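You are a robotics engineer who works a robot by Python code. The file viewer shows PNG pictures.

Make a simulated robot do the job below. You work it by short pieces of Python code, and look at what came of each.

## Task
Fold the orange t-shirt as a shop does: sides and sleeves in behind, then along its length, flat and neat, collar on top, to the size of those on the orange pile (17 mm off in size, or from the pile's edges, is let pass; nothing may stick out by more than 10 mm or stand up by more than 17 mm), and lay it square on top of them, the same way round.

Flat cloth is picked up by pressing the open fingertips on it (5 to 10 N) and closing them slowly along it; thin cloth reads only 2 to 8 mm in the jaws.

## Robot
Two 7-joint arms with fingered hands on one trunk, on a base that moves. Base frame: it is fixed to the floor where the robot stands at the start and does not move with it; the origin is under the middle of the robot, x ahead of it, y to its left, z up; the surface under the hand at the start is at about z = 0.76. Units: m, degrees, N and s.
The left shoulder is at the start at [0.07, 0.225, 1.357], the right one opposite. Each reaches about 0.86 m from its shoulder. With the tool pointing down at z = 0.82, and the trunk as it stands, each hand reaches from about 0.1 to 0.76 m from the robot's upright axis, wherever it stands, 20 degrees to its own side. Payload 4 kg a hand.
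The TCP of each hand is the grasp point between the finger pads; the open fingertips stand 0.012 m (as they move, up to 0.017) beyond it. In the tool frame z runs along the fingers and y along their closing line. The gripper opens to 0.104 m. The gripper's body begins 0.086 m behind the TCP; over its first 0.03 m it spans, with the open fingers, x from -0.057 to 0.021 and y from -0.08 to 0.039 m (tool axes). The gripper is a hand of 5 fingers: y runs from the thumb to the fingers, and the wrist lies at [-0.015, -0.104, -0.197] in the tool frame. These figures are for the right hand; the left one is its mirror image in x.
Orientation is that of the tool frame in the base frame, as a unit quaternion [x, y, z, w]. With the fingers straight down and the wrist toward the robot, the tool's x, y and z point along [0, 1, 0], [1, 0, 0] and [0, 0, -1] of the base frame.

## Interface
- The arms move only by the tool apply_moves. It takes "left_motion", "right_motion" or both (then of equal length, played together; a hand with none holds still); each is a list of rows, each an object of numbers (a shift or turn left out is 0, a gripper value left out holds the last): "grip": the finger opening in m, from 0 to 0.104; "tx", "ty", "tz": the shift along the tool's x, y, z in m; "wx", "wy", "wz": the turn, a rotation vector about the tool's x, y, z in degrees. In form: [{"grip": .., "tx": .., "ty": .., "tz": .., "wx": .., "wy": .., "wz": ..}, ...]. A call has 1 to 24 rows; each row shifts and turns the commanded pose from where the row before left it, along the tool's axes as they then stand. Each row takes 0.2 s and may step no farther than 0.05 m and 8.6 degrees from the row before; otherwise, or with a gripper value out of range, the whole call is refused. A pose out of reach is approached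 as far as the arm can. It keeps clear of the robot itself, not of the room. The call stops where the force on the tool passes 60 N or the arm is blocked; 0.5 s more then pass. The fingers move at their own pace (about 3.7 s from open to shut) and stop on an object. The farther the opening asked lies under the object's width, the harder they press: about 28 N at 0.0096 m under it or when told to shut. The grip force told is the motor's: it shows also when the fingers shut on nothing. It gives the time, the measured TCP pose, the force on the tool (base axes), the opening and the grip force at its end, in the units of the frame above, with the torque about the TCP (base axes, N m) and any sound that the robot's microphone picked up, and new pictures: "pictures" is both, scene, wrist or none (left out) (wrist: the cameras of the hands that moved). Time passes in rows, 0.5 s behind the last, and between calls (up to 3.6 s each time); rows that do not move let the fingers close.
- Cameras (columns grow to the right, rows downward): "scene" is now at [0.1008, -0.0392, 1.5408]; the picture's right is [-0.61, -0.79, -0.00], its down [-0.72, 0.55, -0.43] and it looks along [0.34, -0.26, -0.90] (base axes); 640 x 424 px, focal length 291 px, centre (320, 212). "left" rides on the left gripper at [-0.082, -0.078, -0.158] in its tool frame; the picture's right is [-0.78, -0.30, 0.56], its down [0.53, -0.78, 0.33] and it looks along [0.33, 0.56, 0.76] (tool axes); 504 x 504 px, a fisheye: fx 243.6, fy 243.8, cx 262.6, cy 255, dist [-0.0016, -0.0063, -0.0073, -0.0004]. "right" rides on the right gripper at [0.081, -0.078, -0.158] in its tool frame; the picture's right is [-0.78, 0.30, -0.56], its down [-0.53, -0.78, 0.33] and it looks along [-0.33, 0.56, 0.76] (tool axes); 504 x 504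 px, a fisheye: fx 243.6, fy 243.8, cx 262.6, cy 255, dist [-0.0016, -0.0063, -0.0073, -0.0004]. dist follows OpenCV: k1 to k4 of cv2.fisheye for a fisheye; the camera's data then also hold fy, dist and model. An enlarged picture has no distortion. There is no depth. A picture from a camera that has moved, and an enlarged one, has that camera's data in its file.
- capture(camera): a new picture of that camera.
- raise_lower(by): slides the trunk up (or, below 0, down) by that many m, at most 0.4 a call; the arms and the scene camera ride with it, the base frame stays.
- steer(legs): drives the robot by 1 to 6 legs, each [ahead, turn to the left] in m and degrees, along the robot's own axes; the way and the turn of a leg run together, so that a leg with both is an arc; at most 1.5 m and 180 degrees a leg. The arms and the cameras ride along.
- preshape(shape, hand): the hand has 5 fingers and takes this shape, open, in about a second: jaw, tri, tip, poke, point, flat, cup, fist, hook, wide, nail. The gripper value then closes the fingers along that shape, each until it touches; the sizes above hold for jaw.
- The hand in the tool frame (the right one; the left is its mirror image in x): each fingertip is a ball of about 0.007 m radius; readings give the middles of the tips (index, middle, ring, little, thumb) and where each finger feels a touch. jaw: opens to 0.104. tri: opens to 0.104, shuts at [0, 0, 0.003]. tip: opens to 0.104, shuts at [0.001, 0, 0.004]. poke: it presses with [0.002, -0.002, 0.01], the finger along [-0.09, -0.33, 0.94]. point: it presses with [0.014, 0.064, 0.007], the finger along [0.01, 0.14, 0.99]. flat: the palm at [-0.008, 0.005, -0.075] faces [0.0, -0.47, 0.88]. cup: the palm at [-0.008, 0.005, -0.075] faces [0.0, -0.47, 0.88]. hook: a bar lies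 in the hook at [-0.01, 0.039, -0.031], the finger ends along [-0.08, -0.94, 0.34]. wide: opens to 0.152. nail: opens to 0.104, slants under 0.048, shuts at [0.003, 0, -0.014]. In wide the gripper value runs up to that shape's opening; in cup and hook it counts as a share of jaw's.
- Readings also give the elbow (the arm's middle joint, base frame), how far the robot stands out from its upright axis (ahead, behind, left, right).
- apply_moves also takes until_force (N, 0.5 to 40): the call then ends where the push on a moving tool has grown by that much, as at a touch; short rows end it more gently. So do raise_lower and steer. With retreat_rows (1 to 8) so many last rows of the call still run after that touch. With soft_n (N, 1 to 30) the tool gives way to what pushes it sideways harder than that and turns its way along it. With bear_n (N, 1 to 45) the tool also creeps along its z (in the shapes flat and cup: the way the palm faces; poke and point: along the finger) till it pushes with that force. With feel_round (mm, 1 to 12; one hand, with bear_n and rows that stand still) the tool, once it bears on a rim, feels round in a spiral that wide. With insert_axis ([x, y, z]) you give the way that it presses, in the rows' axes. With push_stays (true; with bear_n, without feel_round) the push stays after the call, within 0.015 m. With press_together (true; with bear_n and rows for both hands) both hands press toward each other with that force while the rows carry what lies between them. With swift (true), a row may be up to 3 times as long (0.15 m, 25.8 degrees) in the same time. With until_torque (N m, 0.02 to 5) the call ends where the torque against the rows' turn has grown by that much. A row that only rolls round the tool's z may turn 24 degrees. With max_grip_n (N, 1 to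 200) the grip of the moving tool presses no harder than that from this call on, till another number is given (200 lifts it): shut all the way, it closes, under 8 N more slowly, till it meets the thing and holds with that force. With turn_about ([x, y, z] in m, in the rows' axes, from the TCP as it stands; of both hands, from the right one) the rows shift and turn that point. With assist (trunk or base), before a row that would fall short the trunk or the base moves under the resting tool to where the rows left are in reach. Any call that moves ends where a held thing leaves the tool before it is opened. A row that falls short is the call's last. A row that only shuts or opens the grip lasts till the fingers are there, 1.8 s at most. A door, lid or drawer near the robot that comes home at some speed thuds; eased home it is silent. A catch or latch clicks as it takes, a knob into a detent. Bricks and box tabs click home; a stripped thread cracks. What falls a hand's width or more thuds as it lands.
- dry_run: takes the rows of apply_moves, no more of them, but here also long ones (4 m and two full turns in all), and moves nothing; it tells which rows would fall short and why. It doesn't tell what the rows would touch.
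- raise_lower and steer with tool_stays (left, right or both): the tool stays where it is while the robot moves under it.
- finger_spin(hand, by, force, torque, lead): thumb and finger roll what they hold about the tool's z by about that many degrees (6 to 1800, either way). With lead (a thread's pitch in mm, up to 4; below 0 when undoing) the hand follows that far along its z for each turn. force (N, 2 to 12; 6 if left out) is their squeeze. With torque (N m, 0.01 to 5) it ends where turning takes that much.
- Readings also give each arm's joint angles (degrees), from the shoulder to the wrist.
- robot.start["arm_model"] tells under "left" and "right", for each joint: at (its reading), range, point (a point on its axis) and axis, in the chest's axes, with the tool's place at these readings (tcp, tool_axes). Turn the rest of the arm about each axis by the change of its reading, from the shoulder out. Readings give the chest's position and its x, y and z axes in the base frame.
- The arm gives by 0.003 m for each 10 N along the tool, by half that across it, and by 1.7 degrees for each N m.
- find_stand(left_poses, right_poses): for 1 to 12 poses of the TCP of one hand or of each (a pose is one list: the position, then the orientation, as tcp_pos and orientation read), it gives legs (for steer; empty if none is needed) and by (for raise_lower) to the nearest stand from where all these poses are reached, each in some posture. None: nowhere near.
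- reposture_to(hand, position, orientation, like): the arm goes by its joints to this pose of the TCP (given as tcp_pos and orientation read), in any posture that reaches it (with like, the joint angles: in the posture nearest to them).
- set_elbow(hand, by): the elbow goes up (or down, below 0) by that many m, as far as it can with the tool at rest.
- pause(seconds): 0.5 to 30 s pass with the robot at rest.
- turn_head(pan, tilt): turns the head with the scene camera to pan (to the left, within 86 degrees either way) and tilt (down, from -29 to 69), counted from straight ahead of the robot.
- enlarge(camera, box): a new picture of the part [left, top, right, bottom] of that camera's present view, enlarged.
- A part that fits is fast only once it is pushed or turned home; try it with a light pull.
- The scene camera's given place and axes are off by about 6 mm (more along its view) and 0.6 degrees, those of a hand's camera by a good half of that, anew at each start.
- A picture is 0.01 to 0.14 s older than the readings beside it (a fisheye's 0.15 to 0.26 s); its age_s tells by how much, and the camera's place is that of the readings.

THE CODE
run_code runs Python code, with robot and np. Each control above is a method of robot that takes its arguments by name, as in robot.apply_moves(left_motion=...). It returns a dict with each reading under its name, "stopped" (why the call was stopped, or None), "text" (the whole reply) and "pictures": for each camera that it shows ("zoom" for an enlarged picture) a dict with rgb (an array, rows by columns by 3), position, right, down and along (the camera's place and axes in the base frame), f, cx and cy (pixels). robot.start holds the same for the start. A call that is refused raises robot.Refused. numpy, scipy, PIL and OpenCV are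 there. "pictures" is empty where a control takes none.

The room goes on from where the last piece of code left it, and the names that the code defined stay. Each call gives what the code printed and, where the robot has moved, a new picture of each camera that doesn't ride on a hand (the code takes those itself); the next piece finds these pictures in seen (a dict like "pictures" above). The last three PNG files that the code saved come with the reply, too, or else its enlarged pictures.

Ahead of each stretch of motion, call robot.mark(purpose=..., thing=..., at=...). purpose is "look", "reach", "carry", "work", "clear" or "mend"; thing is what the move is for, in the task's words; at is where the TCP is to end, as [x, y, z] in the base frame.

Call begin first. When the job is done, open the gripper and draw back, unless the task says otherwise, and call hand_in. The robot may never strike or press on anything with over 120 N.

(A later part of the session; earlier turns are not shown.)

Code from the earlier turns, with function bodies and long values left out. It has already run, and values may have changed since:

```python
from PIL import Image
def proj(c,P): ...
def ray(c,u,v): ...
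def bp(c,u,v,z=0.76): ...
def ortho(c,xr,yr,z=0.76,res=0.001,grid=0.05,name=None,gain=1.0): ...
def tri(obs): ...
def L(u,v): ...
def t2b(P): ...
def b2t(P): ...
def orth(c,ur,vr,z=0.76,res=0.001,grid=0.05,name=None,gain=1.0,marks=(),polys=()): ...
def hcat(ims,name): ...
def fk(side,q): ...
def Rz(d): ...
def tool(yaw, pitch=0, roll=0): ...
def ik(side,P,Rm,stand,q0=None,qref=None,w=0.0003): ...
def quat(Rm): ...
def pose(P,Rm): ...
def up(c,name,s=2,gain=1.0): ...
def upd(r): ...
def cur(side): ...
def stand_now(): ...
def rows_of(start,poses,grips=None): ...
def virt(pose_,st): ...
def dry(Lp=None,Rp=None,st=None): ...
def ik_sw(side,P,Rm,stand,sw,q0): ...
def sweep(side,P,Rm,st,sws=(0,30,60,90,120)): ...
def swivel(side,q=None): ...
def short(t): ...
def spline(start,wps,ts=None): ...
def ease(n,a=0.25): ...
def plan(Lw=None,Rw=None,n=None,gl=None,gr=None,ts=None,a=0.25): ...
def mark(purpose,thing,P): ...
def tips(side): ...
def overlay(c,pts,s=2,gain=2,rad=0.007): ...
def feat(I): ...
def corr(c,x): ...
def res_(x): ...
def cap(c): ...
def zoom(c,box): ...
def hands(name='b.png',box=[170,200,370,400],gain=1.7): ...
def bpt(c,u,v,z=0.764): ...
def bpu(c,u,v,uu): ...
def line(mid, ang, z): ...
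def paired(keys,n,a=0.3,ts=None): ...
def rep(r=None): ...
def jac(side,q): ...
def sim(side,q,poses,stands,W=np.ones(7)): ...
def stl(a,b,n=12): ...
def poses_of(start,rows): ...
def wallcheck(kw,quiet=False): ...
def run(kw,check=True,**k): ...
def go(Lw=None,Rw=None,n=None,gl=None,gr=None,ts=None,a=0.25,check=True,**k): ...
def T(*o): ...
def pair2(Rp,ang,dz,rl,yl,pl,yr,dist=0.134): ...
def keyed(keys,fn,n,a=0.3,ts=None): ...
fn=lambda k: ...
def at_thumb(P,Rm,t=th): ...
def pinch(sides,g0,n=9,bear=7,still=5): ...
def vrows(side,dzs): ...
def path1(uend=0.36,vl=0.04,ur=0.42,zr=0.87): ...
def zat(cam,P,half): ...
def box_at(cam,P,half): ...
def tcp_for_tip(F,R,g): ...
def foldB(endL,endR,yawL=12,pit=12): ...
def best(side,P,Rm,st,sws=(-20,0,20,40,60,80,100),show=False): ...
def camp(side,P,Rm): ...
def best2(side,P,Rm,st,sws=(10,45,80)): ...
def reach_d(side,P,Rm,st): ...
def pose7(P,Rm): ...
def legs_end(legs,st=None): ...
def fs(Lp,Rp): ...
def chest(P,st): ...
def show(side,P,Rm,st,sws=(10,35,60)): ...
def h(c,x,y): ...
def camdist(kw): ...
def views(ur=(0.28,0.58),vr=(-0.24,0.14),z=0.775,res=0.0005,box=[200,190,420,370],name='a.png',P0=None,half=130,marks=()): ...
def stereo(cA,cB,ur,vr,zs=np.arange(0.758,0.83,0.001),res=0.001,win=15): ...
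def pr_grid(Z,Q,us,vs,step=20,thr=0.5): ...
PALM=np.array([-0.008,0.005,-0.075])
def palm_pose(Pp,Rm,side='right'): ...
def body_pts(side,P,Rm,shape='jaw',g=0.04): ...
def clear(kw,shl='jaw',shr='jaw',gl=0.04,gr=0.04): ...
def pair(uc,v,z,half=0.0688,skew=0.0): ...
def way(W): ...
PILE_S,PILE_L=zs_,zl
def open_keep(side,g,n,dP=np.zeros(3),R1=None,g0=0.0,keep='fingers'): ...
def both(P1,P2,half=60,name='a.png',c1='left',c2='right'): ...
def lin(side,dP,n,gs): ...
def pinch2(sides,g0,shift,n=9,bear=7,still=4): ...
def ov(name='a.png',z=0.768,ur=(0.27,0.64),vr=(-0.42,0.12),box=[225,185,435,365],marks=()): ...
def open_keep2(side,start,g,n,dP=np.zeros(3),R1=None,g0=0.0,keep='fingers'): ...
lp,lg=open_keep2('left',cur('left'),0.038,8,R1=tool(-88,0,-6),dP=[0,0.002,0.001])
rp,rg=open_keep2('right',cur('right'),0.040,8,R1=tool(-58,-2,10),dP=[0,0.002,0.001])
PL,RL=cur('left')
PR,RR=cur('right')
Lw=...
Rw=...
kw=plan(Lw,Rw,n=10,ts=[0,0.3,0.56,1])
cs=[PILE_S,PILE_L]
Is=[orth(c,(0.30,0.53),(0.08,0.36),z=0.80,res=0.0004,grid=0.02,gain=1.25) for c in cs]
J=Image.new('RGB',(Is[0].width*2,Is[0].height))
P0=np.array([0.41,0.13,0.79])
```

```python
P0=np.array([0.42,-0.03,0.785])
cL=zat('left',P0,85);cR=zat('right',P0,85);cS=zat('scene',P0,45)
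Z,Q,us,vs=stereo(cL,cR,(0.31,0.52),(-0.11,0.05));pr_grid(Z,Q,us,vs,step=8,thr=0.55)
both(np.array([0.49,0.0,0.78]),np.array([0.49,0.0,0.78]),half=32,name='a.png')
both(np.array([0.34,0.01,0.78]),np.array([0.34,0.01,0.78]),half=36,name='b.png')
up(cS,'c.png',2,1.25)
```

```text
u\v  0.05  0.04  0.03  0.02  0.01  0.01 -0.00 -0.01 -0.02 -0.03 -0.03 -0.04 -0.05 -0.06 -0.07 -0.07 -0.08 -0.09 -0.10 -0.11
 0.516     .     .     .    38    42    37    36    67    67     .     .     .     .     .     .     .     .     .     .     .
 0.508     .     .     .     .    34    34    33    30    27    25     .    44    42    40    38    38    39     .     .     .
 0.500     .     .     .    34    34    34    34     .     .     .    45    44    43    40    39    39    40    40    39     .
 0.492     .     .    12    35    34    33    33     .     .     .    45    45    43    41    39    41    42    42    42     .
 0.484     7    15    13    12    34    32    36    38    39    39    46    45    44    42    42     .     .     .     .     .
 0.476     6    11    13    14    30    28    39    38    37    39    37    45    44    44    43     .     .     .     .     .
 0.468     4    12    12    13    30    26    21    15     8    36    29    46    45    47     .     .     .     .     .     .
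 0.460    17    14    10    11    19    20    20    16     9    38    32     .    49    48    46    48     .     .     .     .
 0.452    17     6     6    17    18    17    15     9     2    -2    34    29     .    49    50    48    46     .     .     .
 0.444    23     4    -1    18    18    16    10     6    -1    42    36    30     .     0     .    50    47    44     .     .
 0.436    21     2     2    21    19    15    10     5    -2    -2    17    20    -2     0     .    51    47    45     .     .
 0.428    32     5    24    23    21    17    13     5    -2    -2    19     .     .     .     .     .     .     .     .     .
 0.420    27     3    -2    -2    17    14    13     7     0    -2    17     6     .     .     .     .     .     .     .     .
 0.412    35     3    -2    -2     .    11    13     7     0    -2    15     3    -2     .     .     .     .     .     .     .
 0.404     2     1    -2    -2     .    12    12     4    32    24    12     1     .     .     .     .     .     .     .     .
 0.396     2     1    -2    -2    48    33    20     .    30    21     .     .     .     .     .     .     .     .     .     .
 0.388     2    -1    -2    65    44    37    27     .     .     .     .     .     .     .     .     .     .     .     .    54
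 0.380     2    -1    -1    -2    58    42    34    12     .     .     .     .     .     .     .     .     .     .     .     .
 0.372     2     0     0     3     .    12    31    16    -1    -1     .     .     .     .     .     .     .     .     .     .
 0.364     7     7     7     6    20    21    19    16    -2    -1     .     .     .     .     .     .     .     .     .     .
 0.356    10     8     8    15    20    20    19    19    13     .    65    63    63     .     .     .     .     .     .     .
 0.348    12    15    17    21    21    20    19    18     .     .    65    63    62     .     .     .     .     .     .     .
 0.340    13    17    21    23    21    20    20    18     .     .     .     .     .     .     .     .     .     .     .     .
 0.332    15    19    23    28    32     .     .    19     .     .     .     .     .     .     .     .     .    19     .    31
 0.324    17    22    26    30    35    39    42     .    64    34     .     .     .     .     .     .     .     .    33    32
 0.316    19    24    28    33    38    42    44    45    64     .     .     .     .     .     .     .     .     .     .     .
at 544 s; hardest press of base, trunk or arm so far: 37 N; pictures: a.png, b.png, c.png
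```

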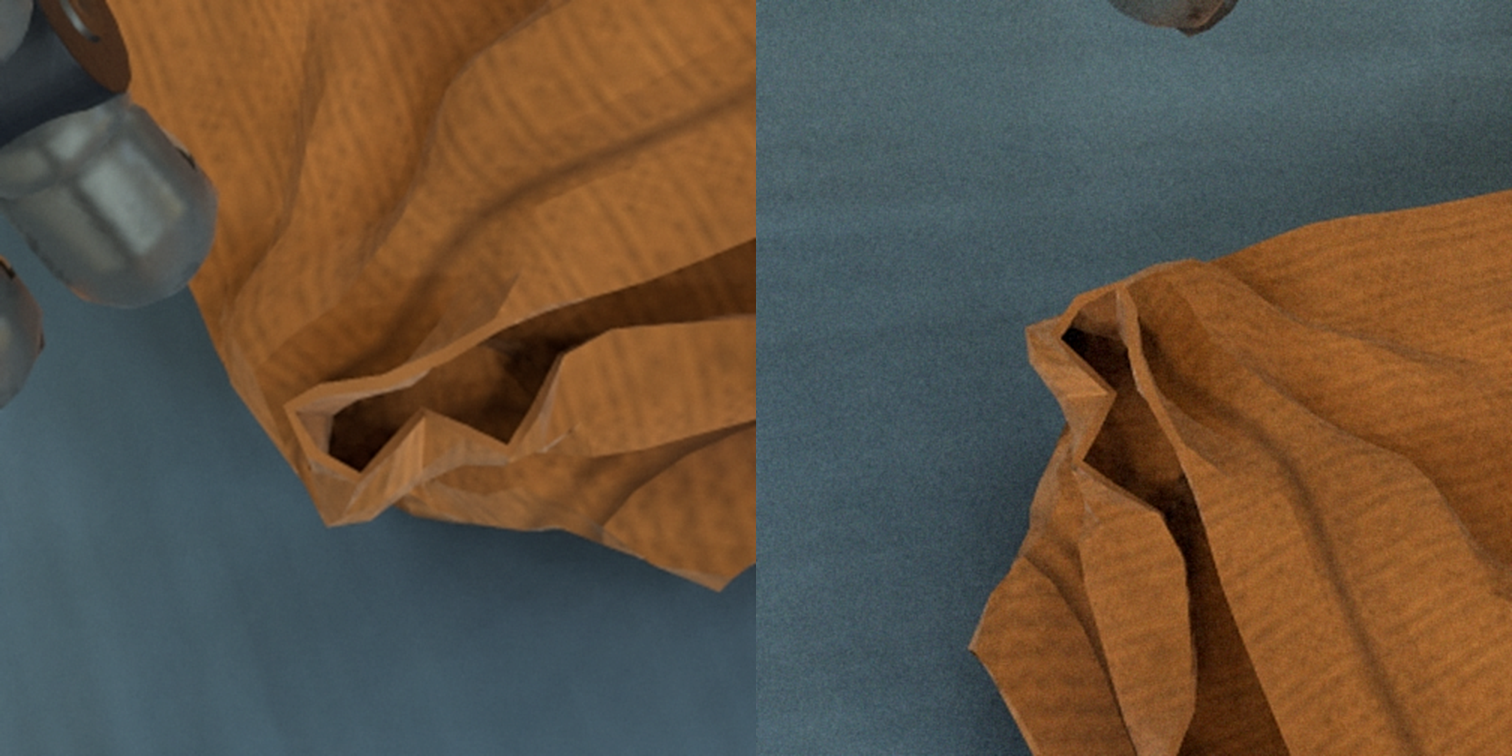

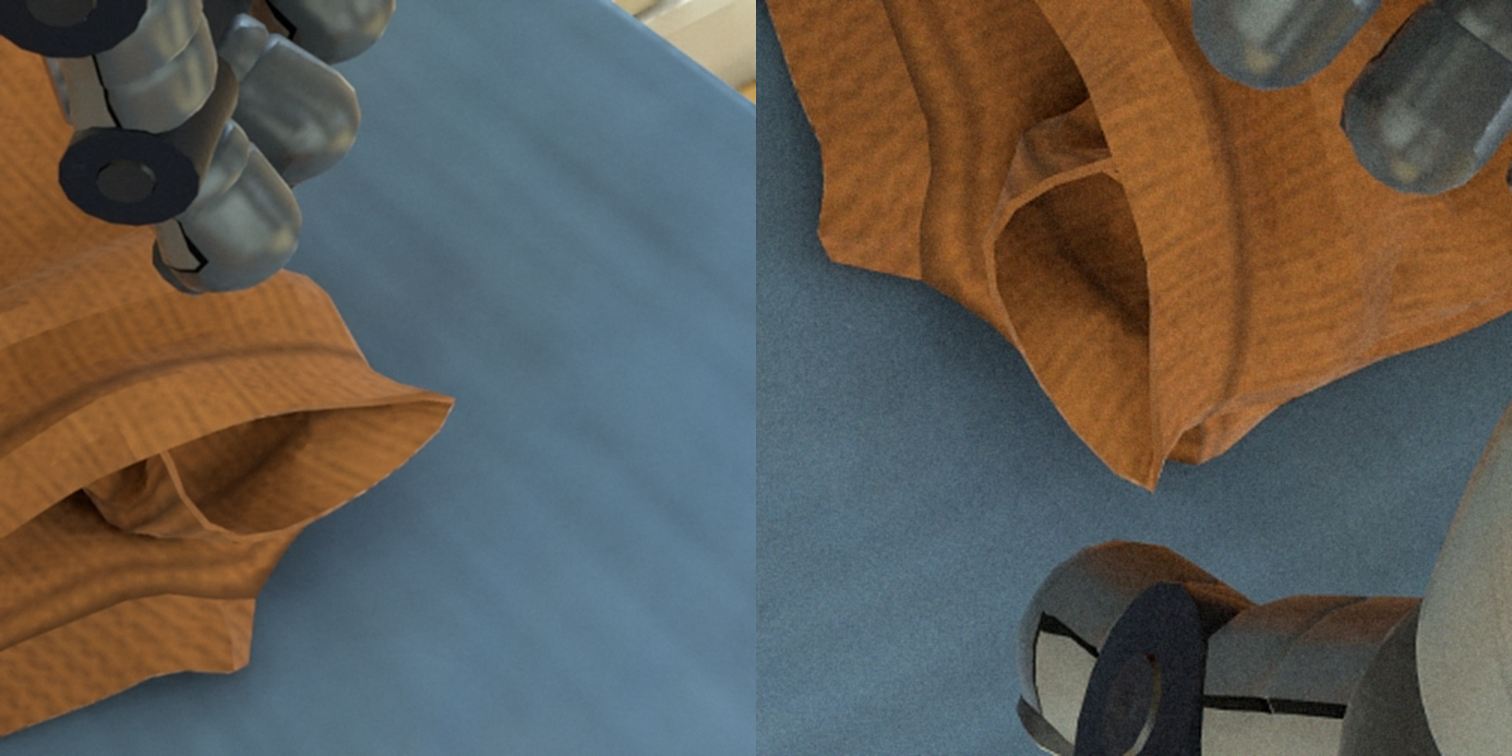

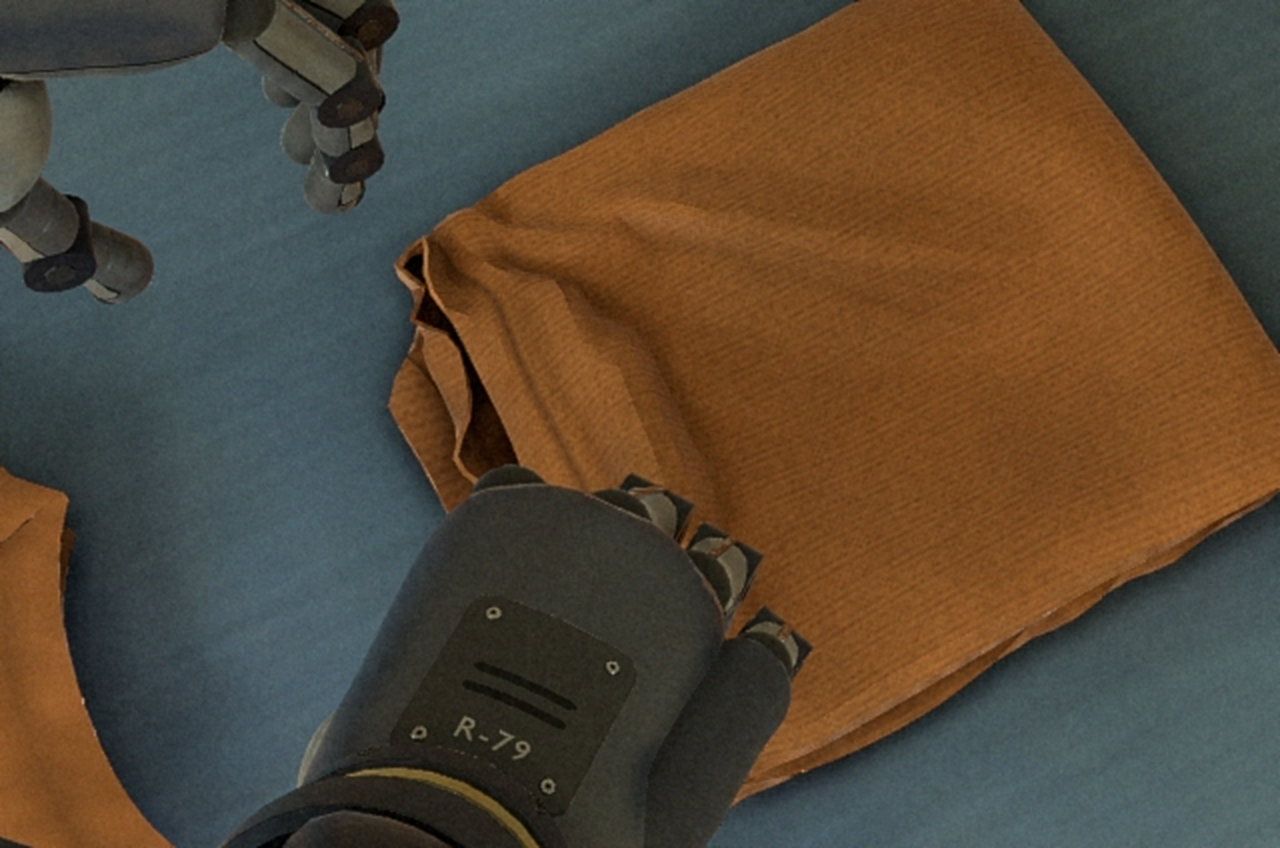

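```python
print(PALM)
Rp=tool(0,29);PP=np.array([0.385,-0.135,0.786])
RLp=tool(-90,12,0);PLp=np.array([0.391,0.029,0.776])
Lw=[(np.array([0.46,0.062,0.866]),tool(-88,6,-4)),(np.array([0.40,0.052,0.835]),tool(-90,11,-1)),(np.array([0.391,0.04,0.788]),RLp),(PLp,RLp)]
Rw=[(np.array([0.365,-0.035,0.845]),tool(-30,10,6)),palm_pose(PP+np.array([-0.005,0.01,0.08]),tool(-8,25,1)),palm_pose(PP+np.array([0,0,0.045]),Rp),palm_pose(PP+np.array([0,0,0.034]),Rp)]
kw=plan(Lw,Rw,n=16,gl=0.0,ts=[0,0.3,0.62,0.86,1])
print(clear(kw,shr='flat',gl=0.0));print(robot.dry_run(**kw)['text'][:200]);wallcheck(kw)
for P,Rm in poses_of(cur('right'),kw['right_motion'])[::2]:
    A,ra=body_pts('right',P,Rm,'flat');i=np.argmin(A[:,2]-ra);print(np.round(A[i],3),round(A[i,2]-ra[i],3))
```

```text
[-0.008  0.005 -0.075]
[0.049 0.05  0.051 0.046 0.045 0.05  0.064 0.079 0.091 0.092 0.088 0.084 0.079 0.075 0.073 0.072]
every row is in reach
left fingertips at the last pose, as now bent (base frame): [[0.363, -0.129, 0.777], [0.379, -0.134, 0.777], [0.394, -0.14, 0.781], [0.409, -0.145, 0.794], [0.386, -0.082, 0.767]
  pred elbow min v -0.370 z 0.945, wrist min v -0.142 [ 23.  34. -83.  96. -47. -50.  99.]
[ 0.398 -0.054  0.866] 0.858
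[ 0.412 -0.066  0.87 ] 0.862
[ 0.438 -0.089  0.876] 0.868
[ 0.467 -0.118  0.875] 0.867
[ 0.426 -0.136  0.872] 0.842
[ 0.433 -0.141  0.849] 0.819
[ 0.434 -0.142  0.831] 0.801
[ 0.434 -0.142  0.825] 0.795
at 544 s; hardest press of base, trunk or arm so far: 37 N; pictures: scene
```

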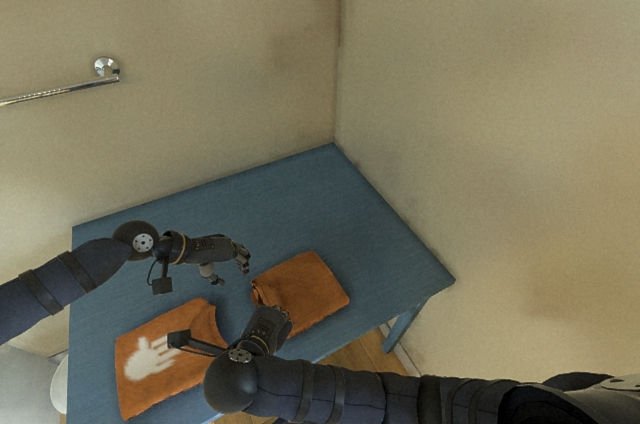

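```python
mark('mend','orange t-shirt, hem 2 cm past the shoulders',palm_pose(PP,Rp)[0])
r=robot.preshape(shape='flat',hand='right');rep(r)
kw=plan(Lw,Rw,n=16,gl=0.0,ts=[0,0.3,0.62,0.86,1])
r=run(kw)
print(np.round(tips('left'),3));print(np.round(tips('right'),3));print(swivel('right'))
cs=views(ur=(0.28,0.56),vr=(-0.26,0.08),box=[210,200,420,380],z=0.78)
both(cur('left')[0],cur('left')[0],half=60,name='c.png')
```

```text
t 544.7 stopped: None stand [ -0.001   0.064 -17.285   1.266]
  l [0.4875 0.0488 0.8609] yaw -88.0 tilt 7.3 w 0.0378 gf 0.1 F [-0.1  0.9  1.3] elb [0.371 0.432 1.117] q [ 48.  49. -72.  97.  90. -46. -36.]
  r [0.3359 0.0351 0.851 ] yaw -48.0 tilt 9.9 w 0.096 gf 0.2 F [-0.3 -0.9 -1.5] elb [ 0.076 -0.171  0.945] q [  12.   -1.  -72.  108.  -29. -110.   96.]
  !! hardest press of base, trunk or arm so far: 37 N
  pred elbow min v -0.370 z 0.945, wrist min v -0.142 [ 23.  34. -83.  96. -47. -50.  99.]
t 548.4 stopped: None stand [ -0.001   0.064 -17.285   1.266]
  l [0.3908 0.0288 0.7758] yaw -90.0 tilt 11.8 w 0.0 gf 27.9 F [0.5 0.4 0.2] elb [0.326 0.445 1.073] q [ 33.  49. -78. 103.  72. -23. -34.]
  r [ 0.4167 -0.1277  0.7527] yaw -0.0 tilt 29.1 w 0.0 gf 0.0 F [ 0.4 -1.4  2.2] elb [ 0.059 -0.366  1.005] q [ 23.  34. -83.  97. -47. -51.  99.]
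  !! hardest press of base, trunk or arm so far: 37 N
[[0.385 0.023 0.773]
 [0.402 0.029 0.774]
 [0.418 0.029 0.776]
 [0.434 0.029 0.788]
 [0.392 0.027 0.777]]
[[ 0.489 -0.116  0.82 ]
 [ 0.5   -0.139  0.82 ]
 [ 0.49  -0.159  0.821]
 [ 0.464 -0.182  0.82 ]
 [ 0.443 -0.087  0.821]]
62.422070739619606
at 548 s; hardest press of base, trunk or arm so far: 37 N; pictures: scene, b.png, a.png, c.png
```

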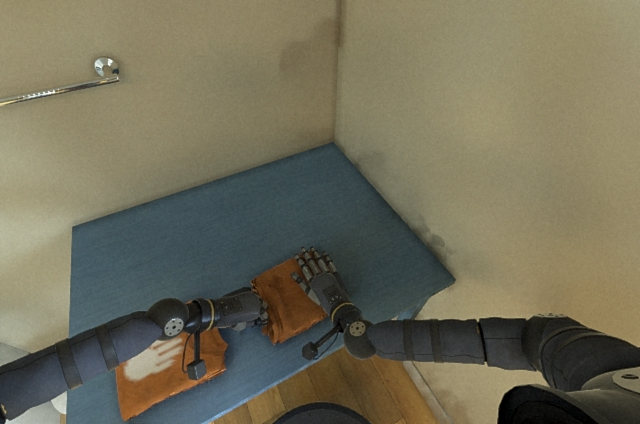

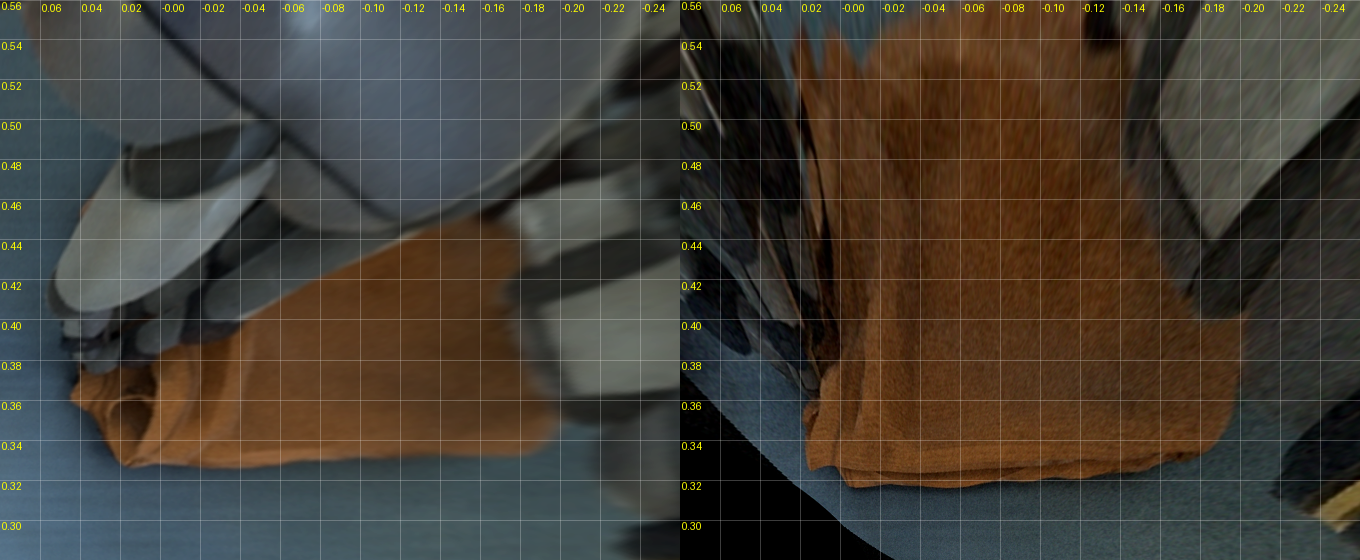

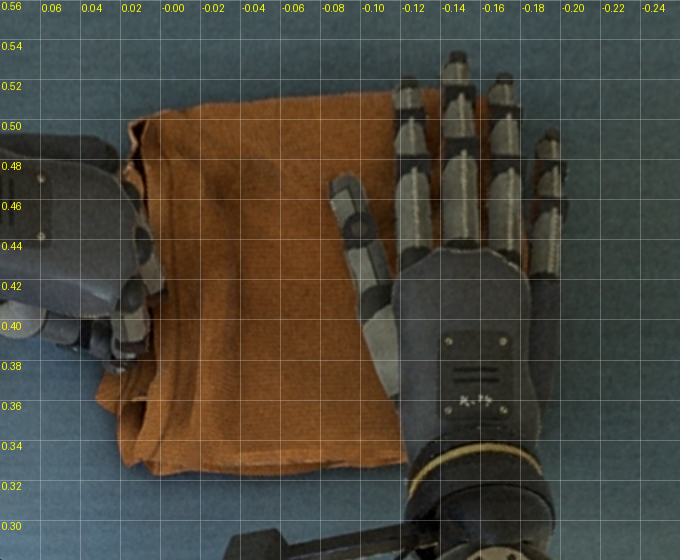

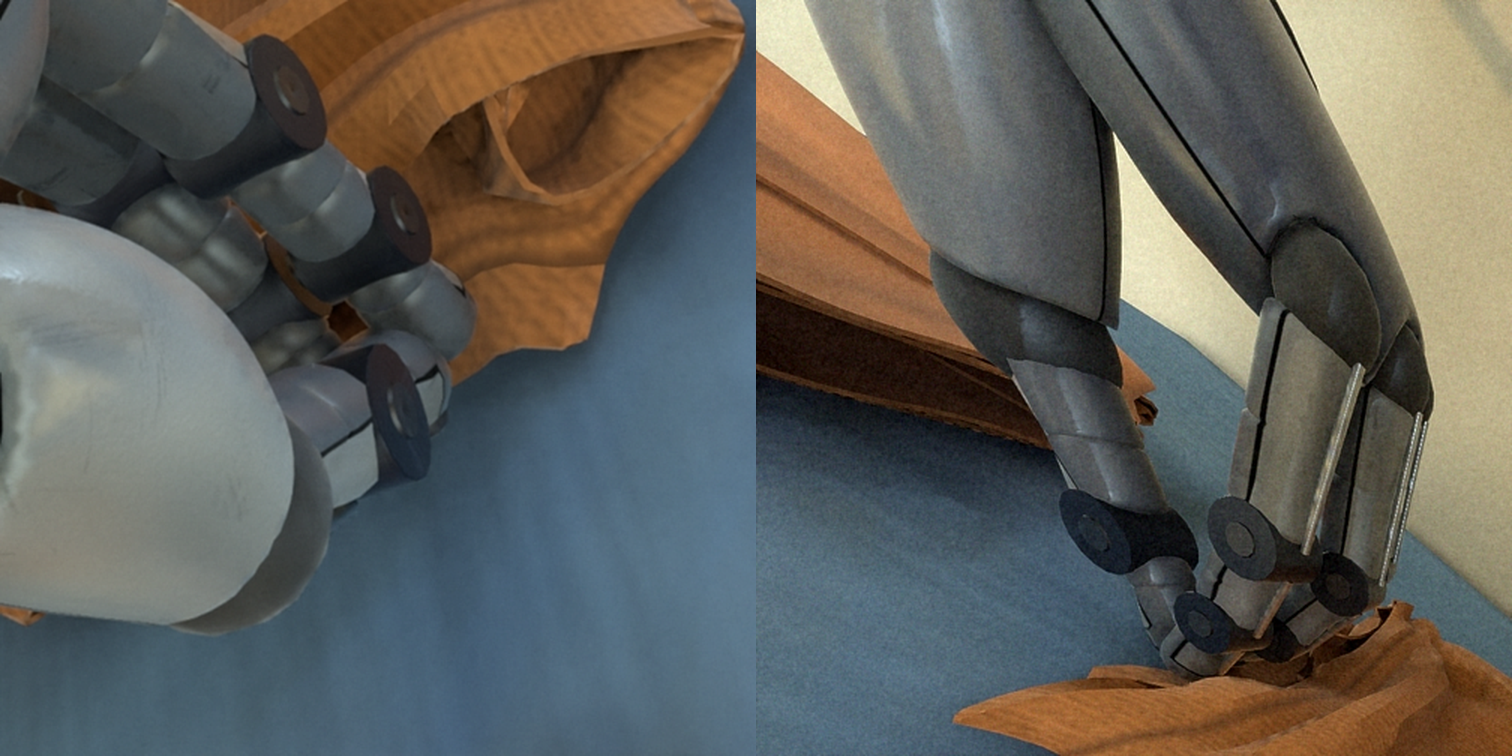

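```python
r=robot.apply_moves(left_motion=[dict(ty=0.0015),dict(ty=0.0015),{},{},{}],bear_n=5,push_stays=True);rep(r)
print(np.round(tips('left'),3))
r=robot.set_elbow(hand='right',by=-0.045);rep(r)
c0=zoom('scene',[230,230,370,360])
PP=np.array([0.385,-0.133,0.789])
Rw=[palm_pose(PP+np.array([0,0.003,0.008]),Rp),palm_pose(PP+np.array([0,-0.006,0]),Rp),palm_pose(PP+np.array([0,-0.028,0]),Rp)]
r=go(None,Rw,n=11,ts=[0,0.35,0.55,1])
c1=zoom('scene',[230,230,370,360])
Is=[orth(c,(0.30,0.54),(-0.24,0.06),z=0.79,res=0.0004,grid=0.02,gain=1.25) for c in(c0,c1)]
J=Image.new('RGB',(Is[0].width*2,Is[0].height));[J.paste(x,(i*Is[0].width,0)) for i,x in enumerate(Is)];J.save('a.png')
J=Image.new('RGB',(1512,756));J.paste(up(cap('left'),None,1.5,1.3),(0,0));J.paste(up(cap('right'),None,1.5,1.4),(756,0));J.save('c.png')
```

```text
t 549.8 stopped: None stand [ -0.001   0.064 -17.285   1.266]
  l [0.391  0.0246 0.7727] yaw -90.0 tilt 11.9 w 0.0 gf 28.8 F [-0.4  1.7  4.9] elb [0.327 0.44  1.07 ] q [ 33.  48. -78. 103.  72. -23. -34.]
  r [ 0.4164 -0.1277  0.7527] yaw -0.0 tilt 29.1 w 0.0 gf 0.0 F [ 0.3 -1.4  2.1] elb [ 0.059 -0.366  1.005] q [ 23.  34. -83.  97. -47. -51.  99.]
  !! hardest press of base, trunk or arm so far: 37 N
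[[0.384 0.017 0.77 ]
 [0.404 0.024 0.77 ]
 [0.418 0.025 0.773]
 [0.434 0.024 0.785]
 [0.391 0.02  0.775]]
t 551.2 stopped: None stand [ -0.001   0.064 -17.285   1.266]
  l [0.3909 0.025  0.7731] yaw -90.0 tilt 11.8 w 0.0 gf 28.5 F [0.9 1.7 2.6] elb [0.327 0.44  1.07 ] q [ 33.  48. -78. 103.  71. -23. -33.]
  r [ 0.4165 -0.1276  0.7524] yaw -0.0 tilt 29.0 w 0.0 gf 0.1 F [ 1.  -1.9  1.6] elb [-0.019 -0.305  0.963] q [  2.  26. -53.  97. -49. -35.  78.]
  !! hardest press of base, trunk or arm so far: 37 N
  pred elbow min v -0.304 z 0.957, wrist min v -0.168 [  1.  26. -50.  90. -57. -28.  86.]
t 553.8 stopped: None stand [ -0.001   0.064 -17.285   1.266]
  l [0.3911 0.0244 0.7728] yaw -90.0 tilt 11.9 w 0.0 gf 28.0 F [0.8 2.8 4.3] elb [0.327 0.44  1.07 ] q [ 33.  48. -78. 103.  72. -23. -34.]
  r [ 0.4171 -0.1525  0.7215] yaw 0.4 tilt 28.9 w 0.0 gf 0.0 F [0.4 0.7 0.5] elb [-0.023 -0.303  0.963] q [  1.  26. -50.  90. -56. -27.  85.]
  !! hardest press of base, trunk or arm so far: 37 N
at 554 s; hardest press of base, trunk or arm so far: 37 N; pictures: scene, a.png, c.png
```

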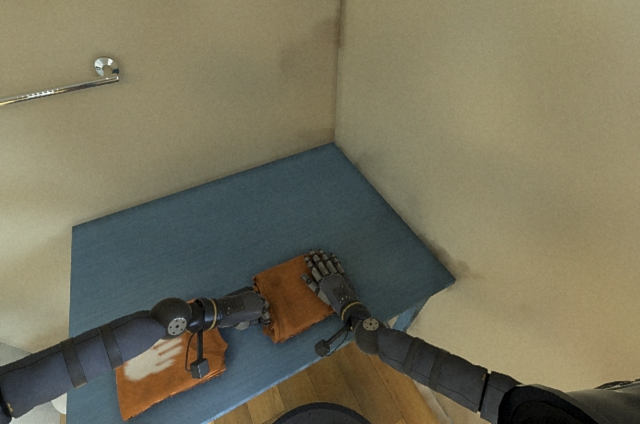

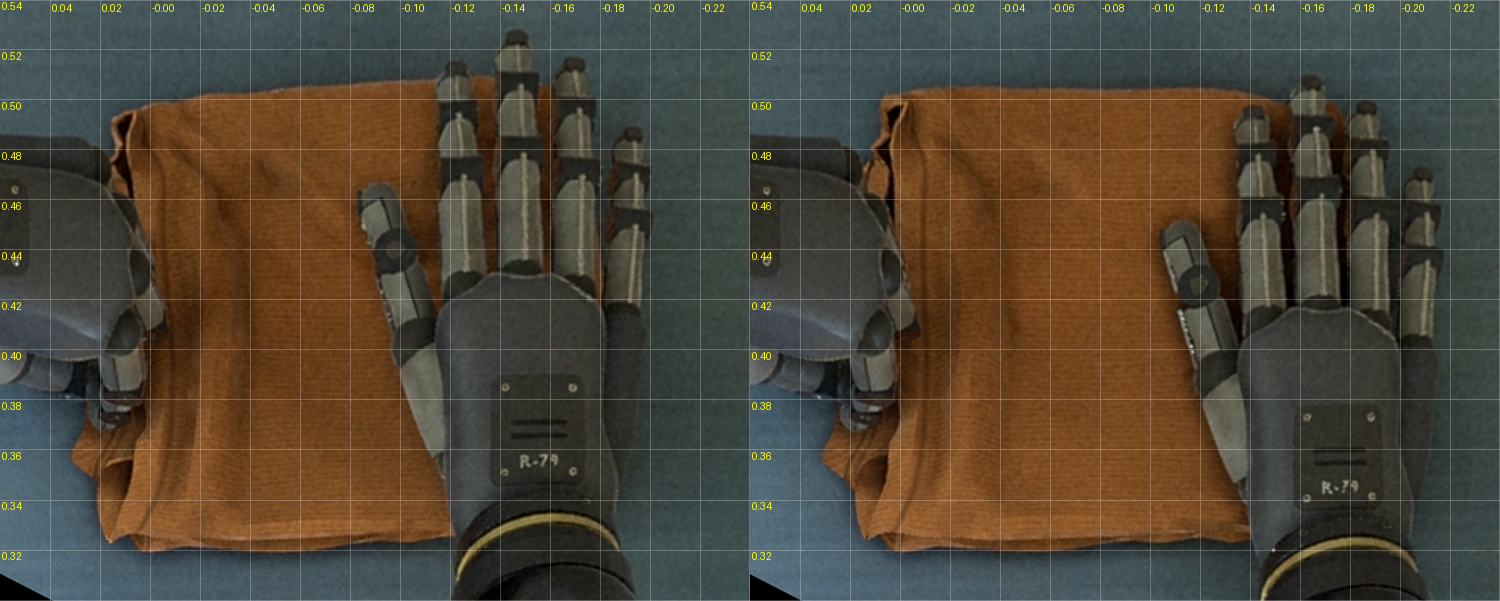

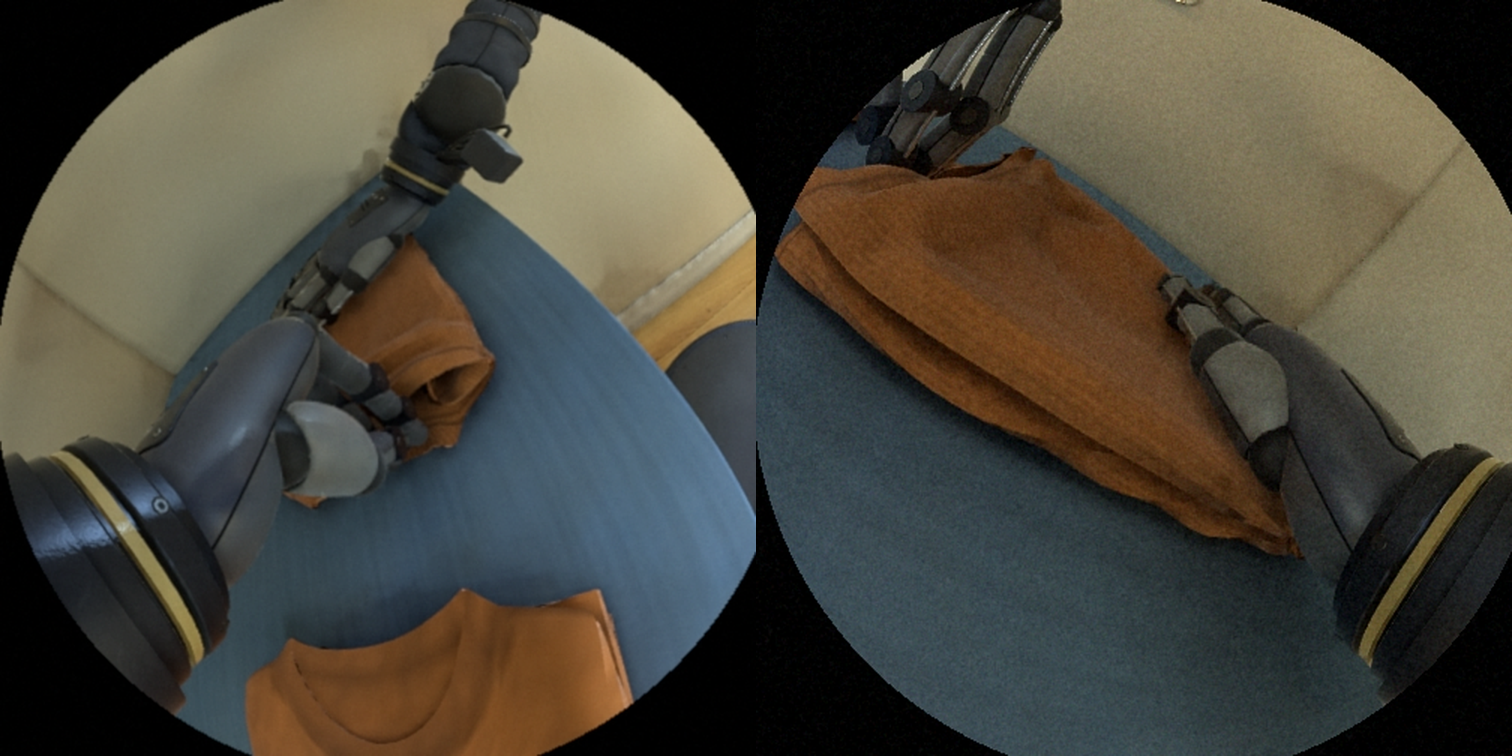

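```python
Rw=[palm_pose(PP+np.array([0,-0.030,-0.005]),tool(0,29.5)),palm_pose(PP+np.array([0,-0.046,-0.005]),tool(0,29.5))]
r=go(None,Rw,n=7,ts=[0,0.3,1])
c2=zoom('scene',[230,230,370,360])
Is=[orth(c,(0.30,0.54),(-0.24,0.06),z=0.79,res=0.0004,grid=0.02,gain=1.25) for c in(c1,c2)]
J=Image.new('RGB',(Is[0].width*2,Is[0].height));[J.paste(x,(i*Is[0].width,0)) for i,x in enumerate(Is)];J.save('a.png')
J=Image.new('RGB',(1512,756));J.paste(up(cap('left'),None,1.5,1.3),(0,0));J.paste(up(cap('right'),None,1.5,1.4),(756,0));J.save('c.png')
```

```text
pred elbow min v -0.306 z 0.961, wrist min v -0.186 [  0.  27. -48.  88. -60. -24.  89.]
t 558.3 stopped: None stand [ -0.001   0.064 -17.285   1.266]
  l [0.3911 0.0244 0.7728] yaw -90.0 tilt 11.9 w 0.0 gf 28.0 F [0.7 2.7 4.6] elb [0.327 0.44  1.07 ] q [ 33.  48. -78. 103.  72. -23. -34.]
  r [ 0.4167 -0.1715  0.716 ] yaw 0.0 tilt 29.4 w 0.0 gf 0.1 F [1.3 2.1 0.9] elb [-0.026 -0.307  0.965] q [  0.  27. -48.  88. -60. -25.  89.]
  !! hardest press of base, trunk or arm so far: 37 N
at 559 s; hardest press of base, trunk or arm so far: 37 N; pictures: scene, a.png, c.png
```

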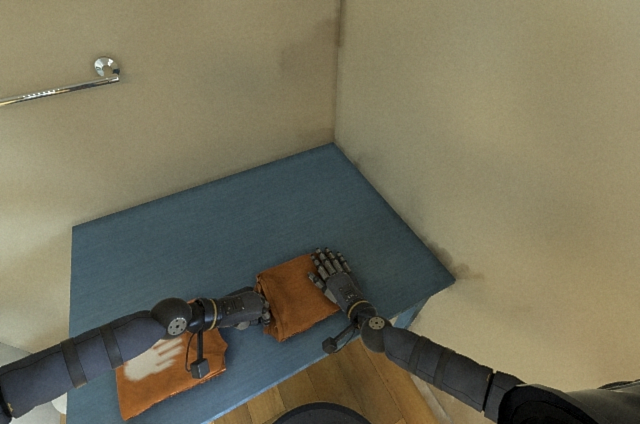

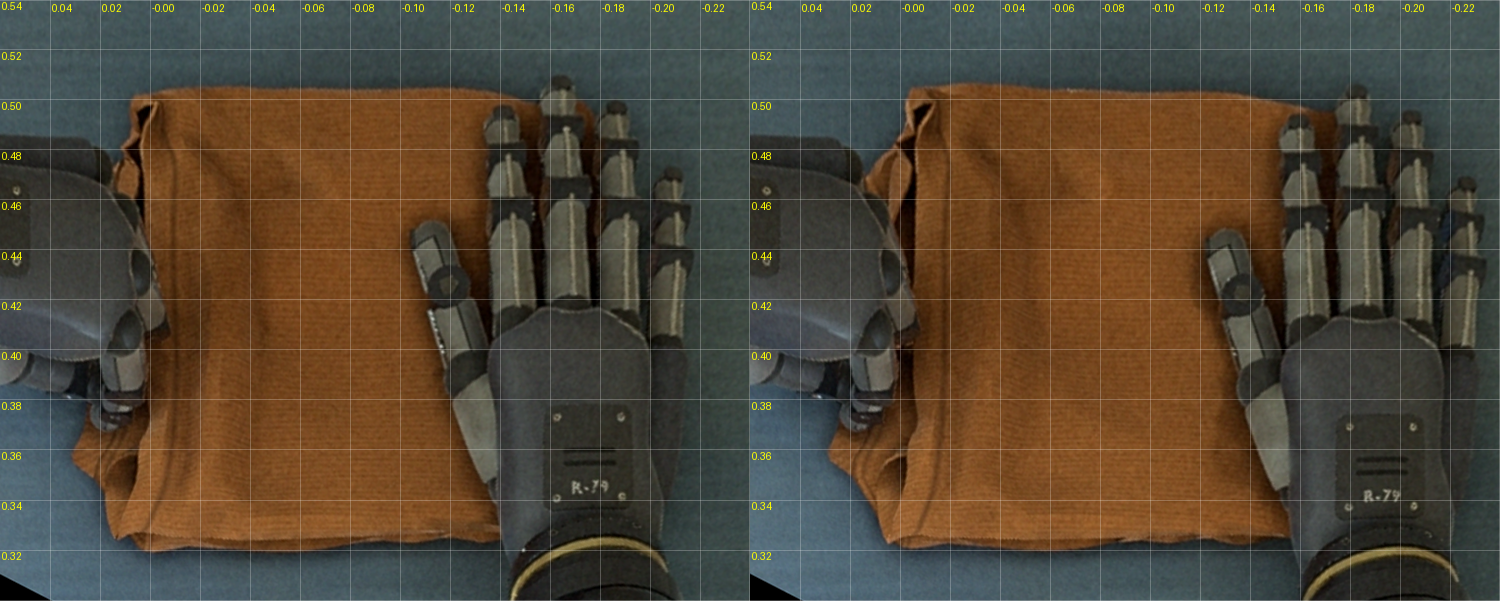

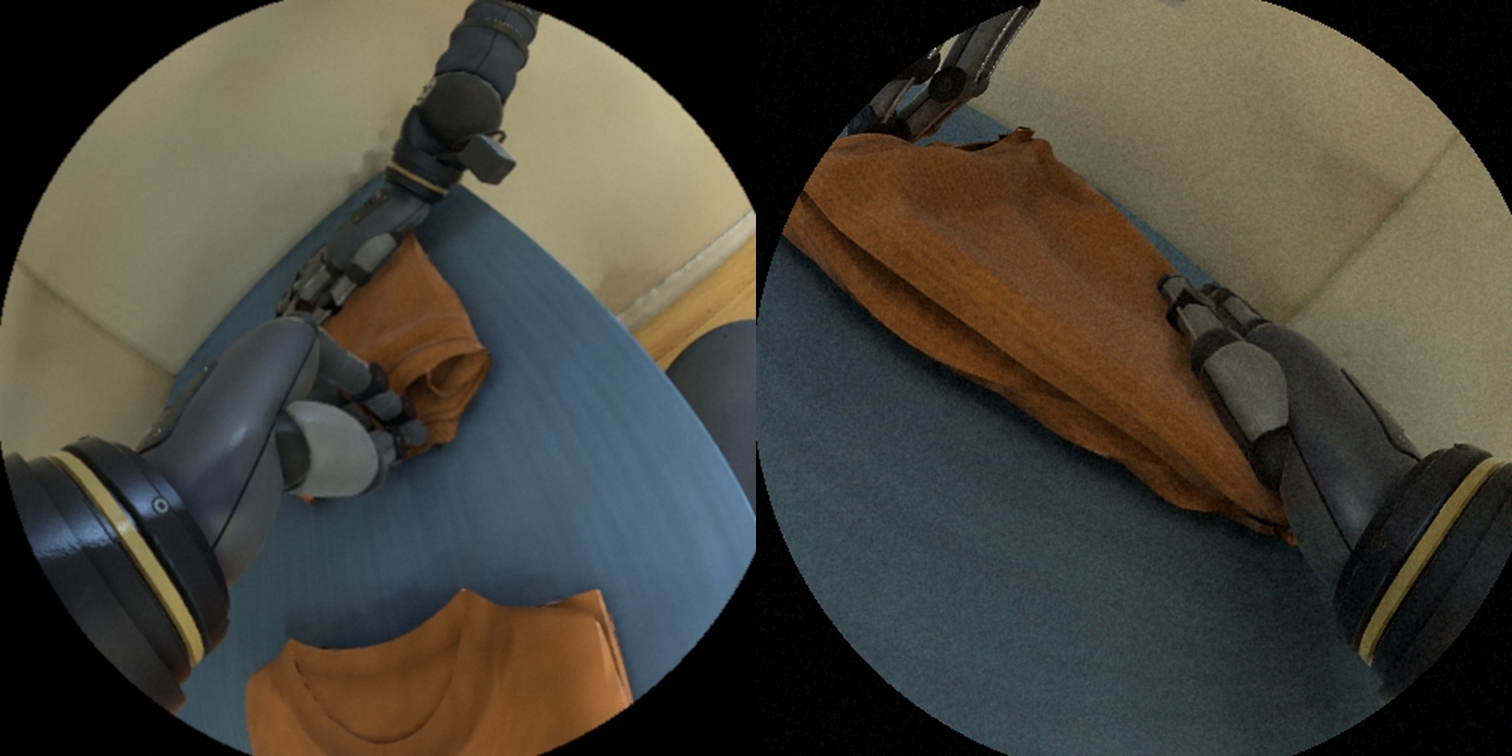

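```python
mark('clear','orange t-shirt',palm_pose(PP+np.array([0,-0.04,0.06]),Rp)[0])
r=go(None,[palm_pose(PP+np.array([0,-0.046,0.02]),Rp),palm_pose(PP+np.array([0,-0.04,0.06]),Rp)],n=5)
c3=zoom('scene',[230,230,370,360])
Is=[orth(c,(0.30,0.54),(-0.24,0.06),z=0.79,res=0.0004,grid=0.02,gain=1.25) for c in(c2,c3)]
J=Image.new('RGB',(Is[0].width*2,Is[0].height));[J.paste(x,(i*Is[0].width,0)) for i,x in enumerate(Is)];J.save('a.png')
J=Image.new('RGB',(1512,756));J.paste(up(cap('left'),None,1.5,1.3),(0,0));J.paste(up(cap('right'),None,1.5,1.4),(756,0));J.save('c.png')
both(np.array([0.35,0.0,0.775]),np.array([0.34,-0.03,0.775]),half=60,name='b.png')
```

```text
pred elbow min v -0.343 z 0.968, wrist min v -0.186 [  4.  34. -53. 103. -41. -35.  76.]
t 560.4 stopped: None stand [ -0.001   0.064 -17.285   1.266]
  l [0.3911 0.0244 0.7728] yaw -90.0 tilt 11.9 w 0.0 gf 28.3 F [1.  2.4 4.4] elb [0.327 0.44  1.07 ] q [ 33.  48. -78. 103.  72. -23. -34.]
  r [ 0.4172 -0.1654  0.7807] yaw -0.2 tilt 29.0 w 0.0 gf 0.1 F [ 0.7 -0.7 -0.8] elb [-0.02  -0.344  0.985] q [  4.  34. -53. 103. -41. -35.  76.]
  !! hardest press of base, trunk or arm so far: 37 N
at 562 s; hardest press of base, trunk or arm so far: 37 N; pictures: scene, a.png, c.png, b.png
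```

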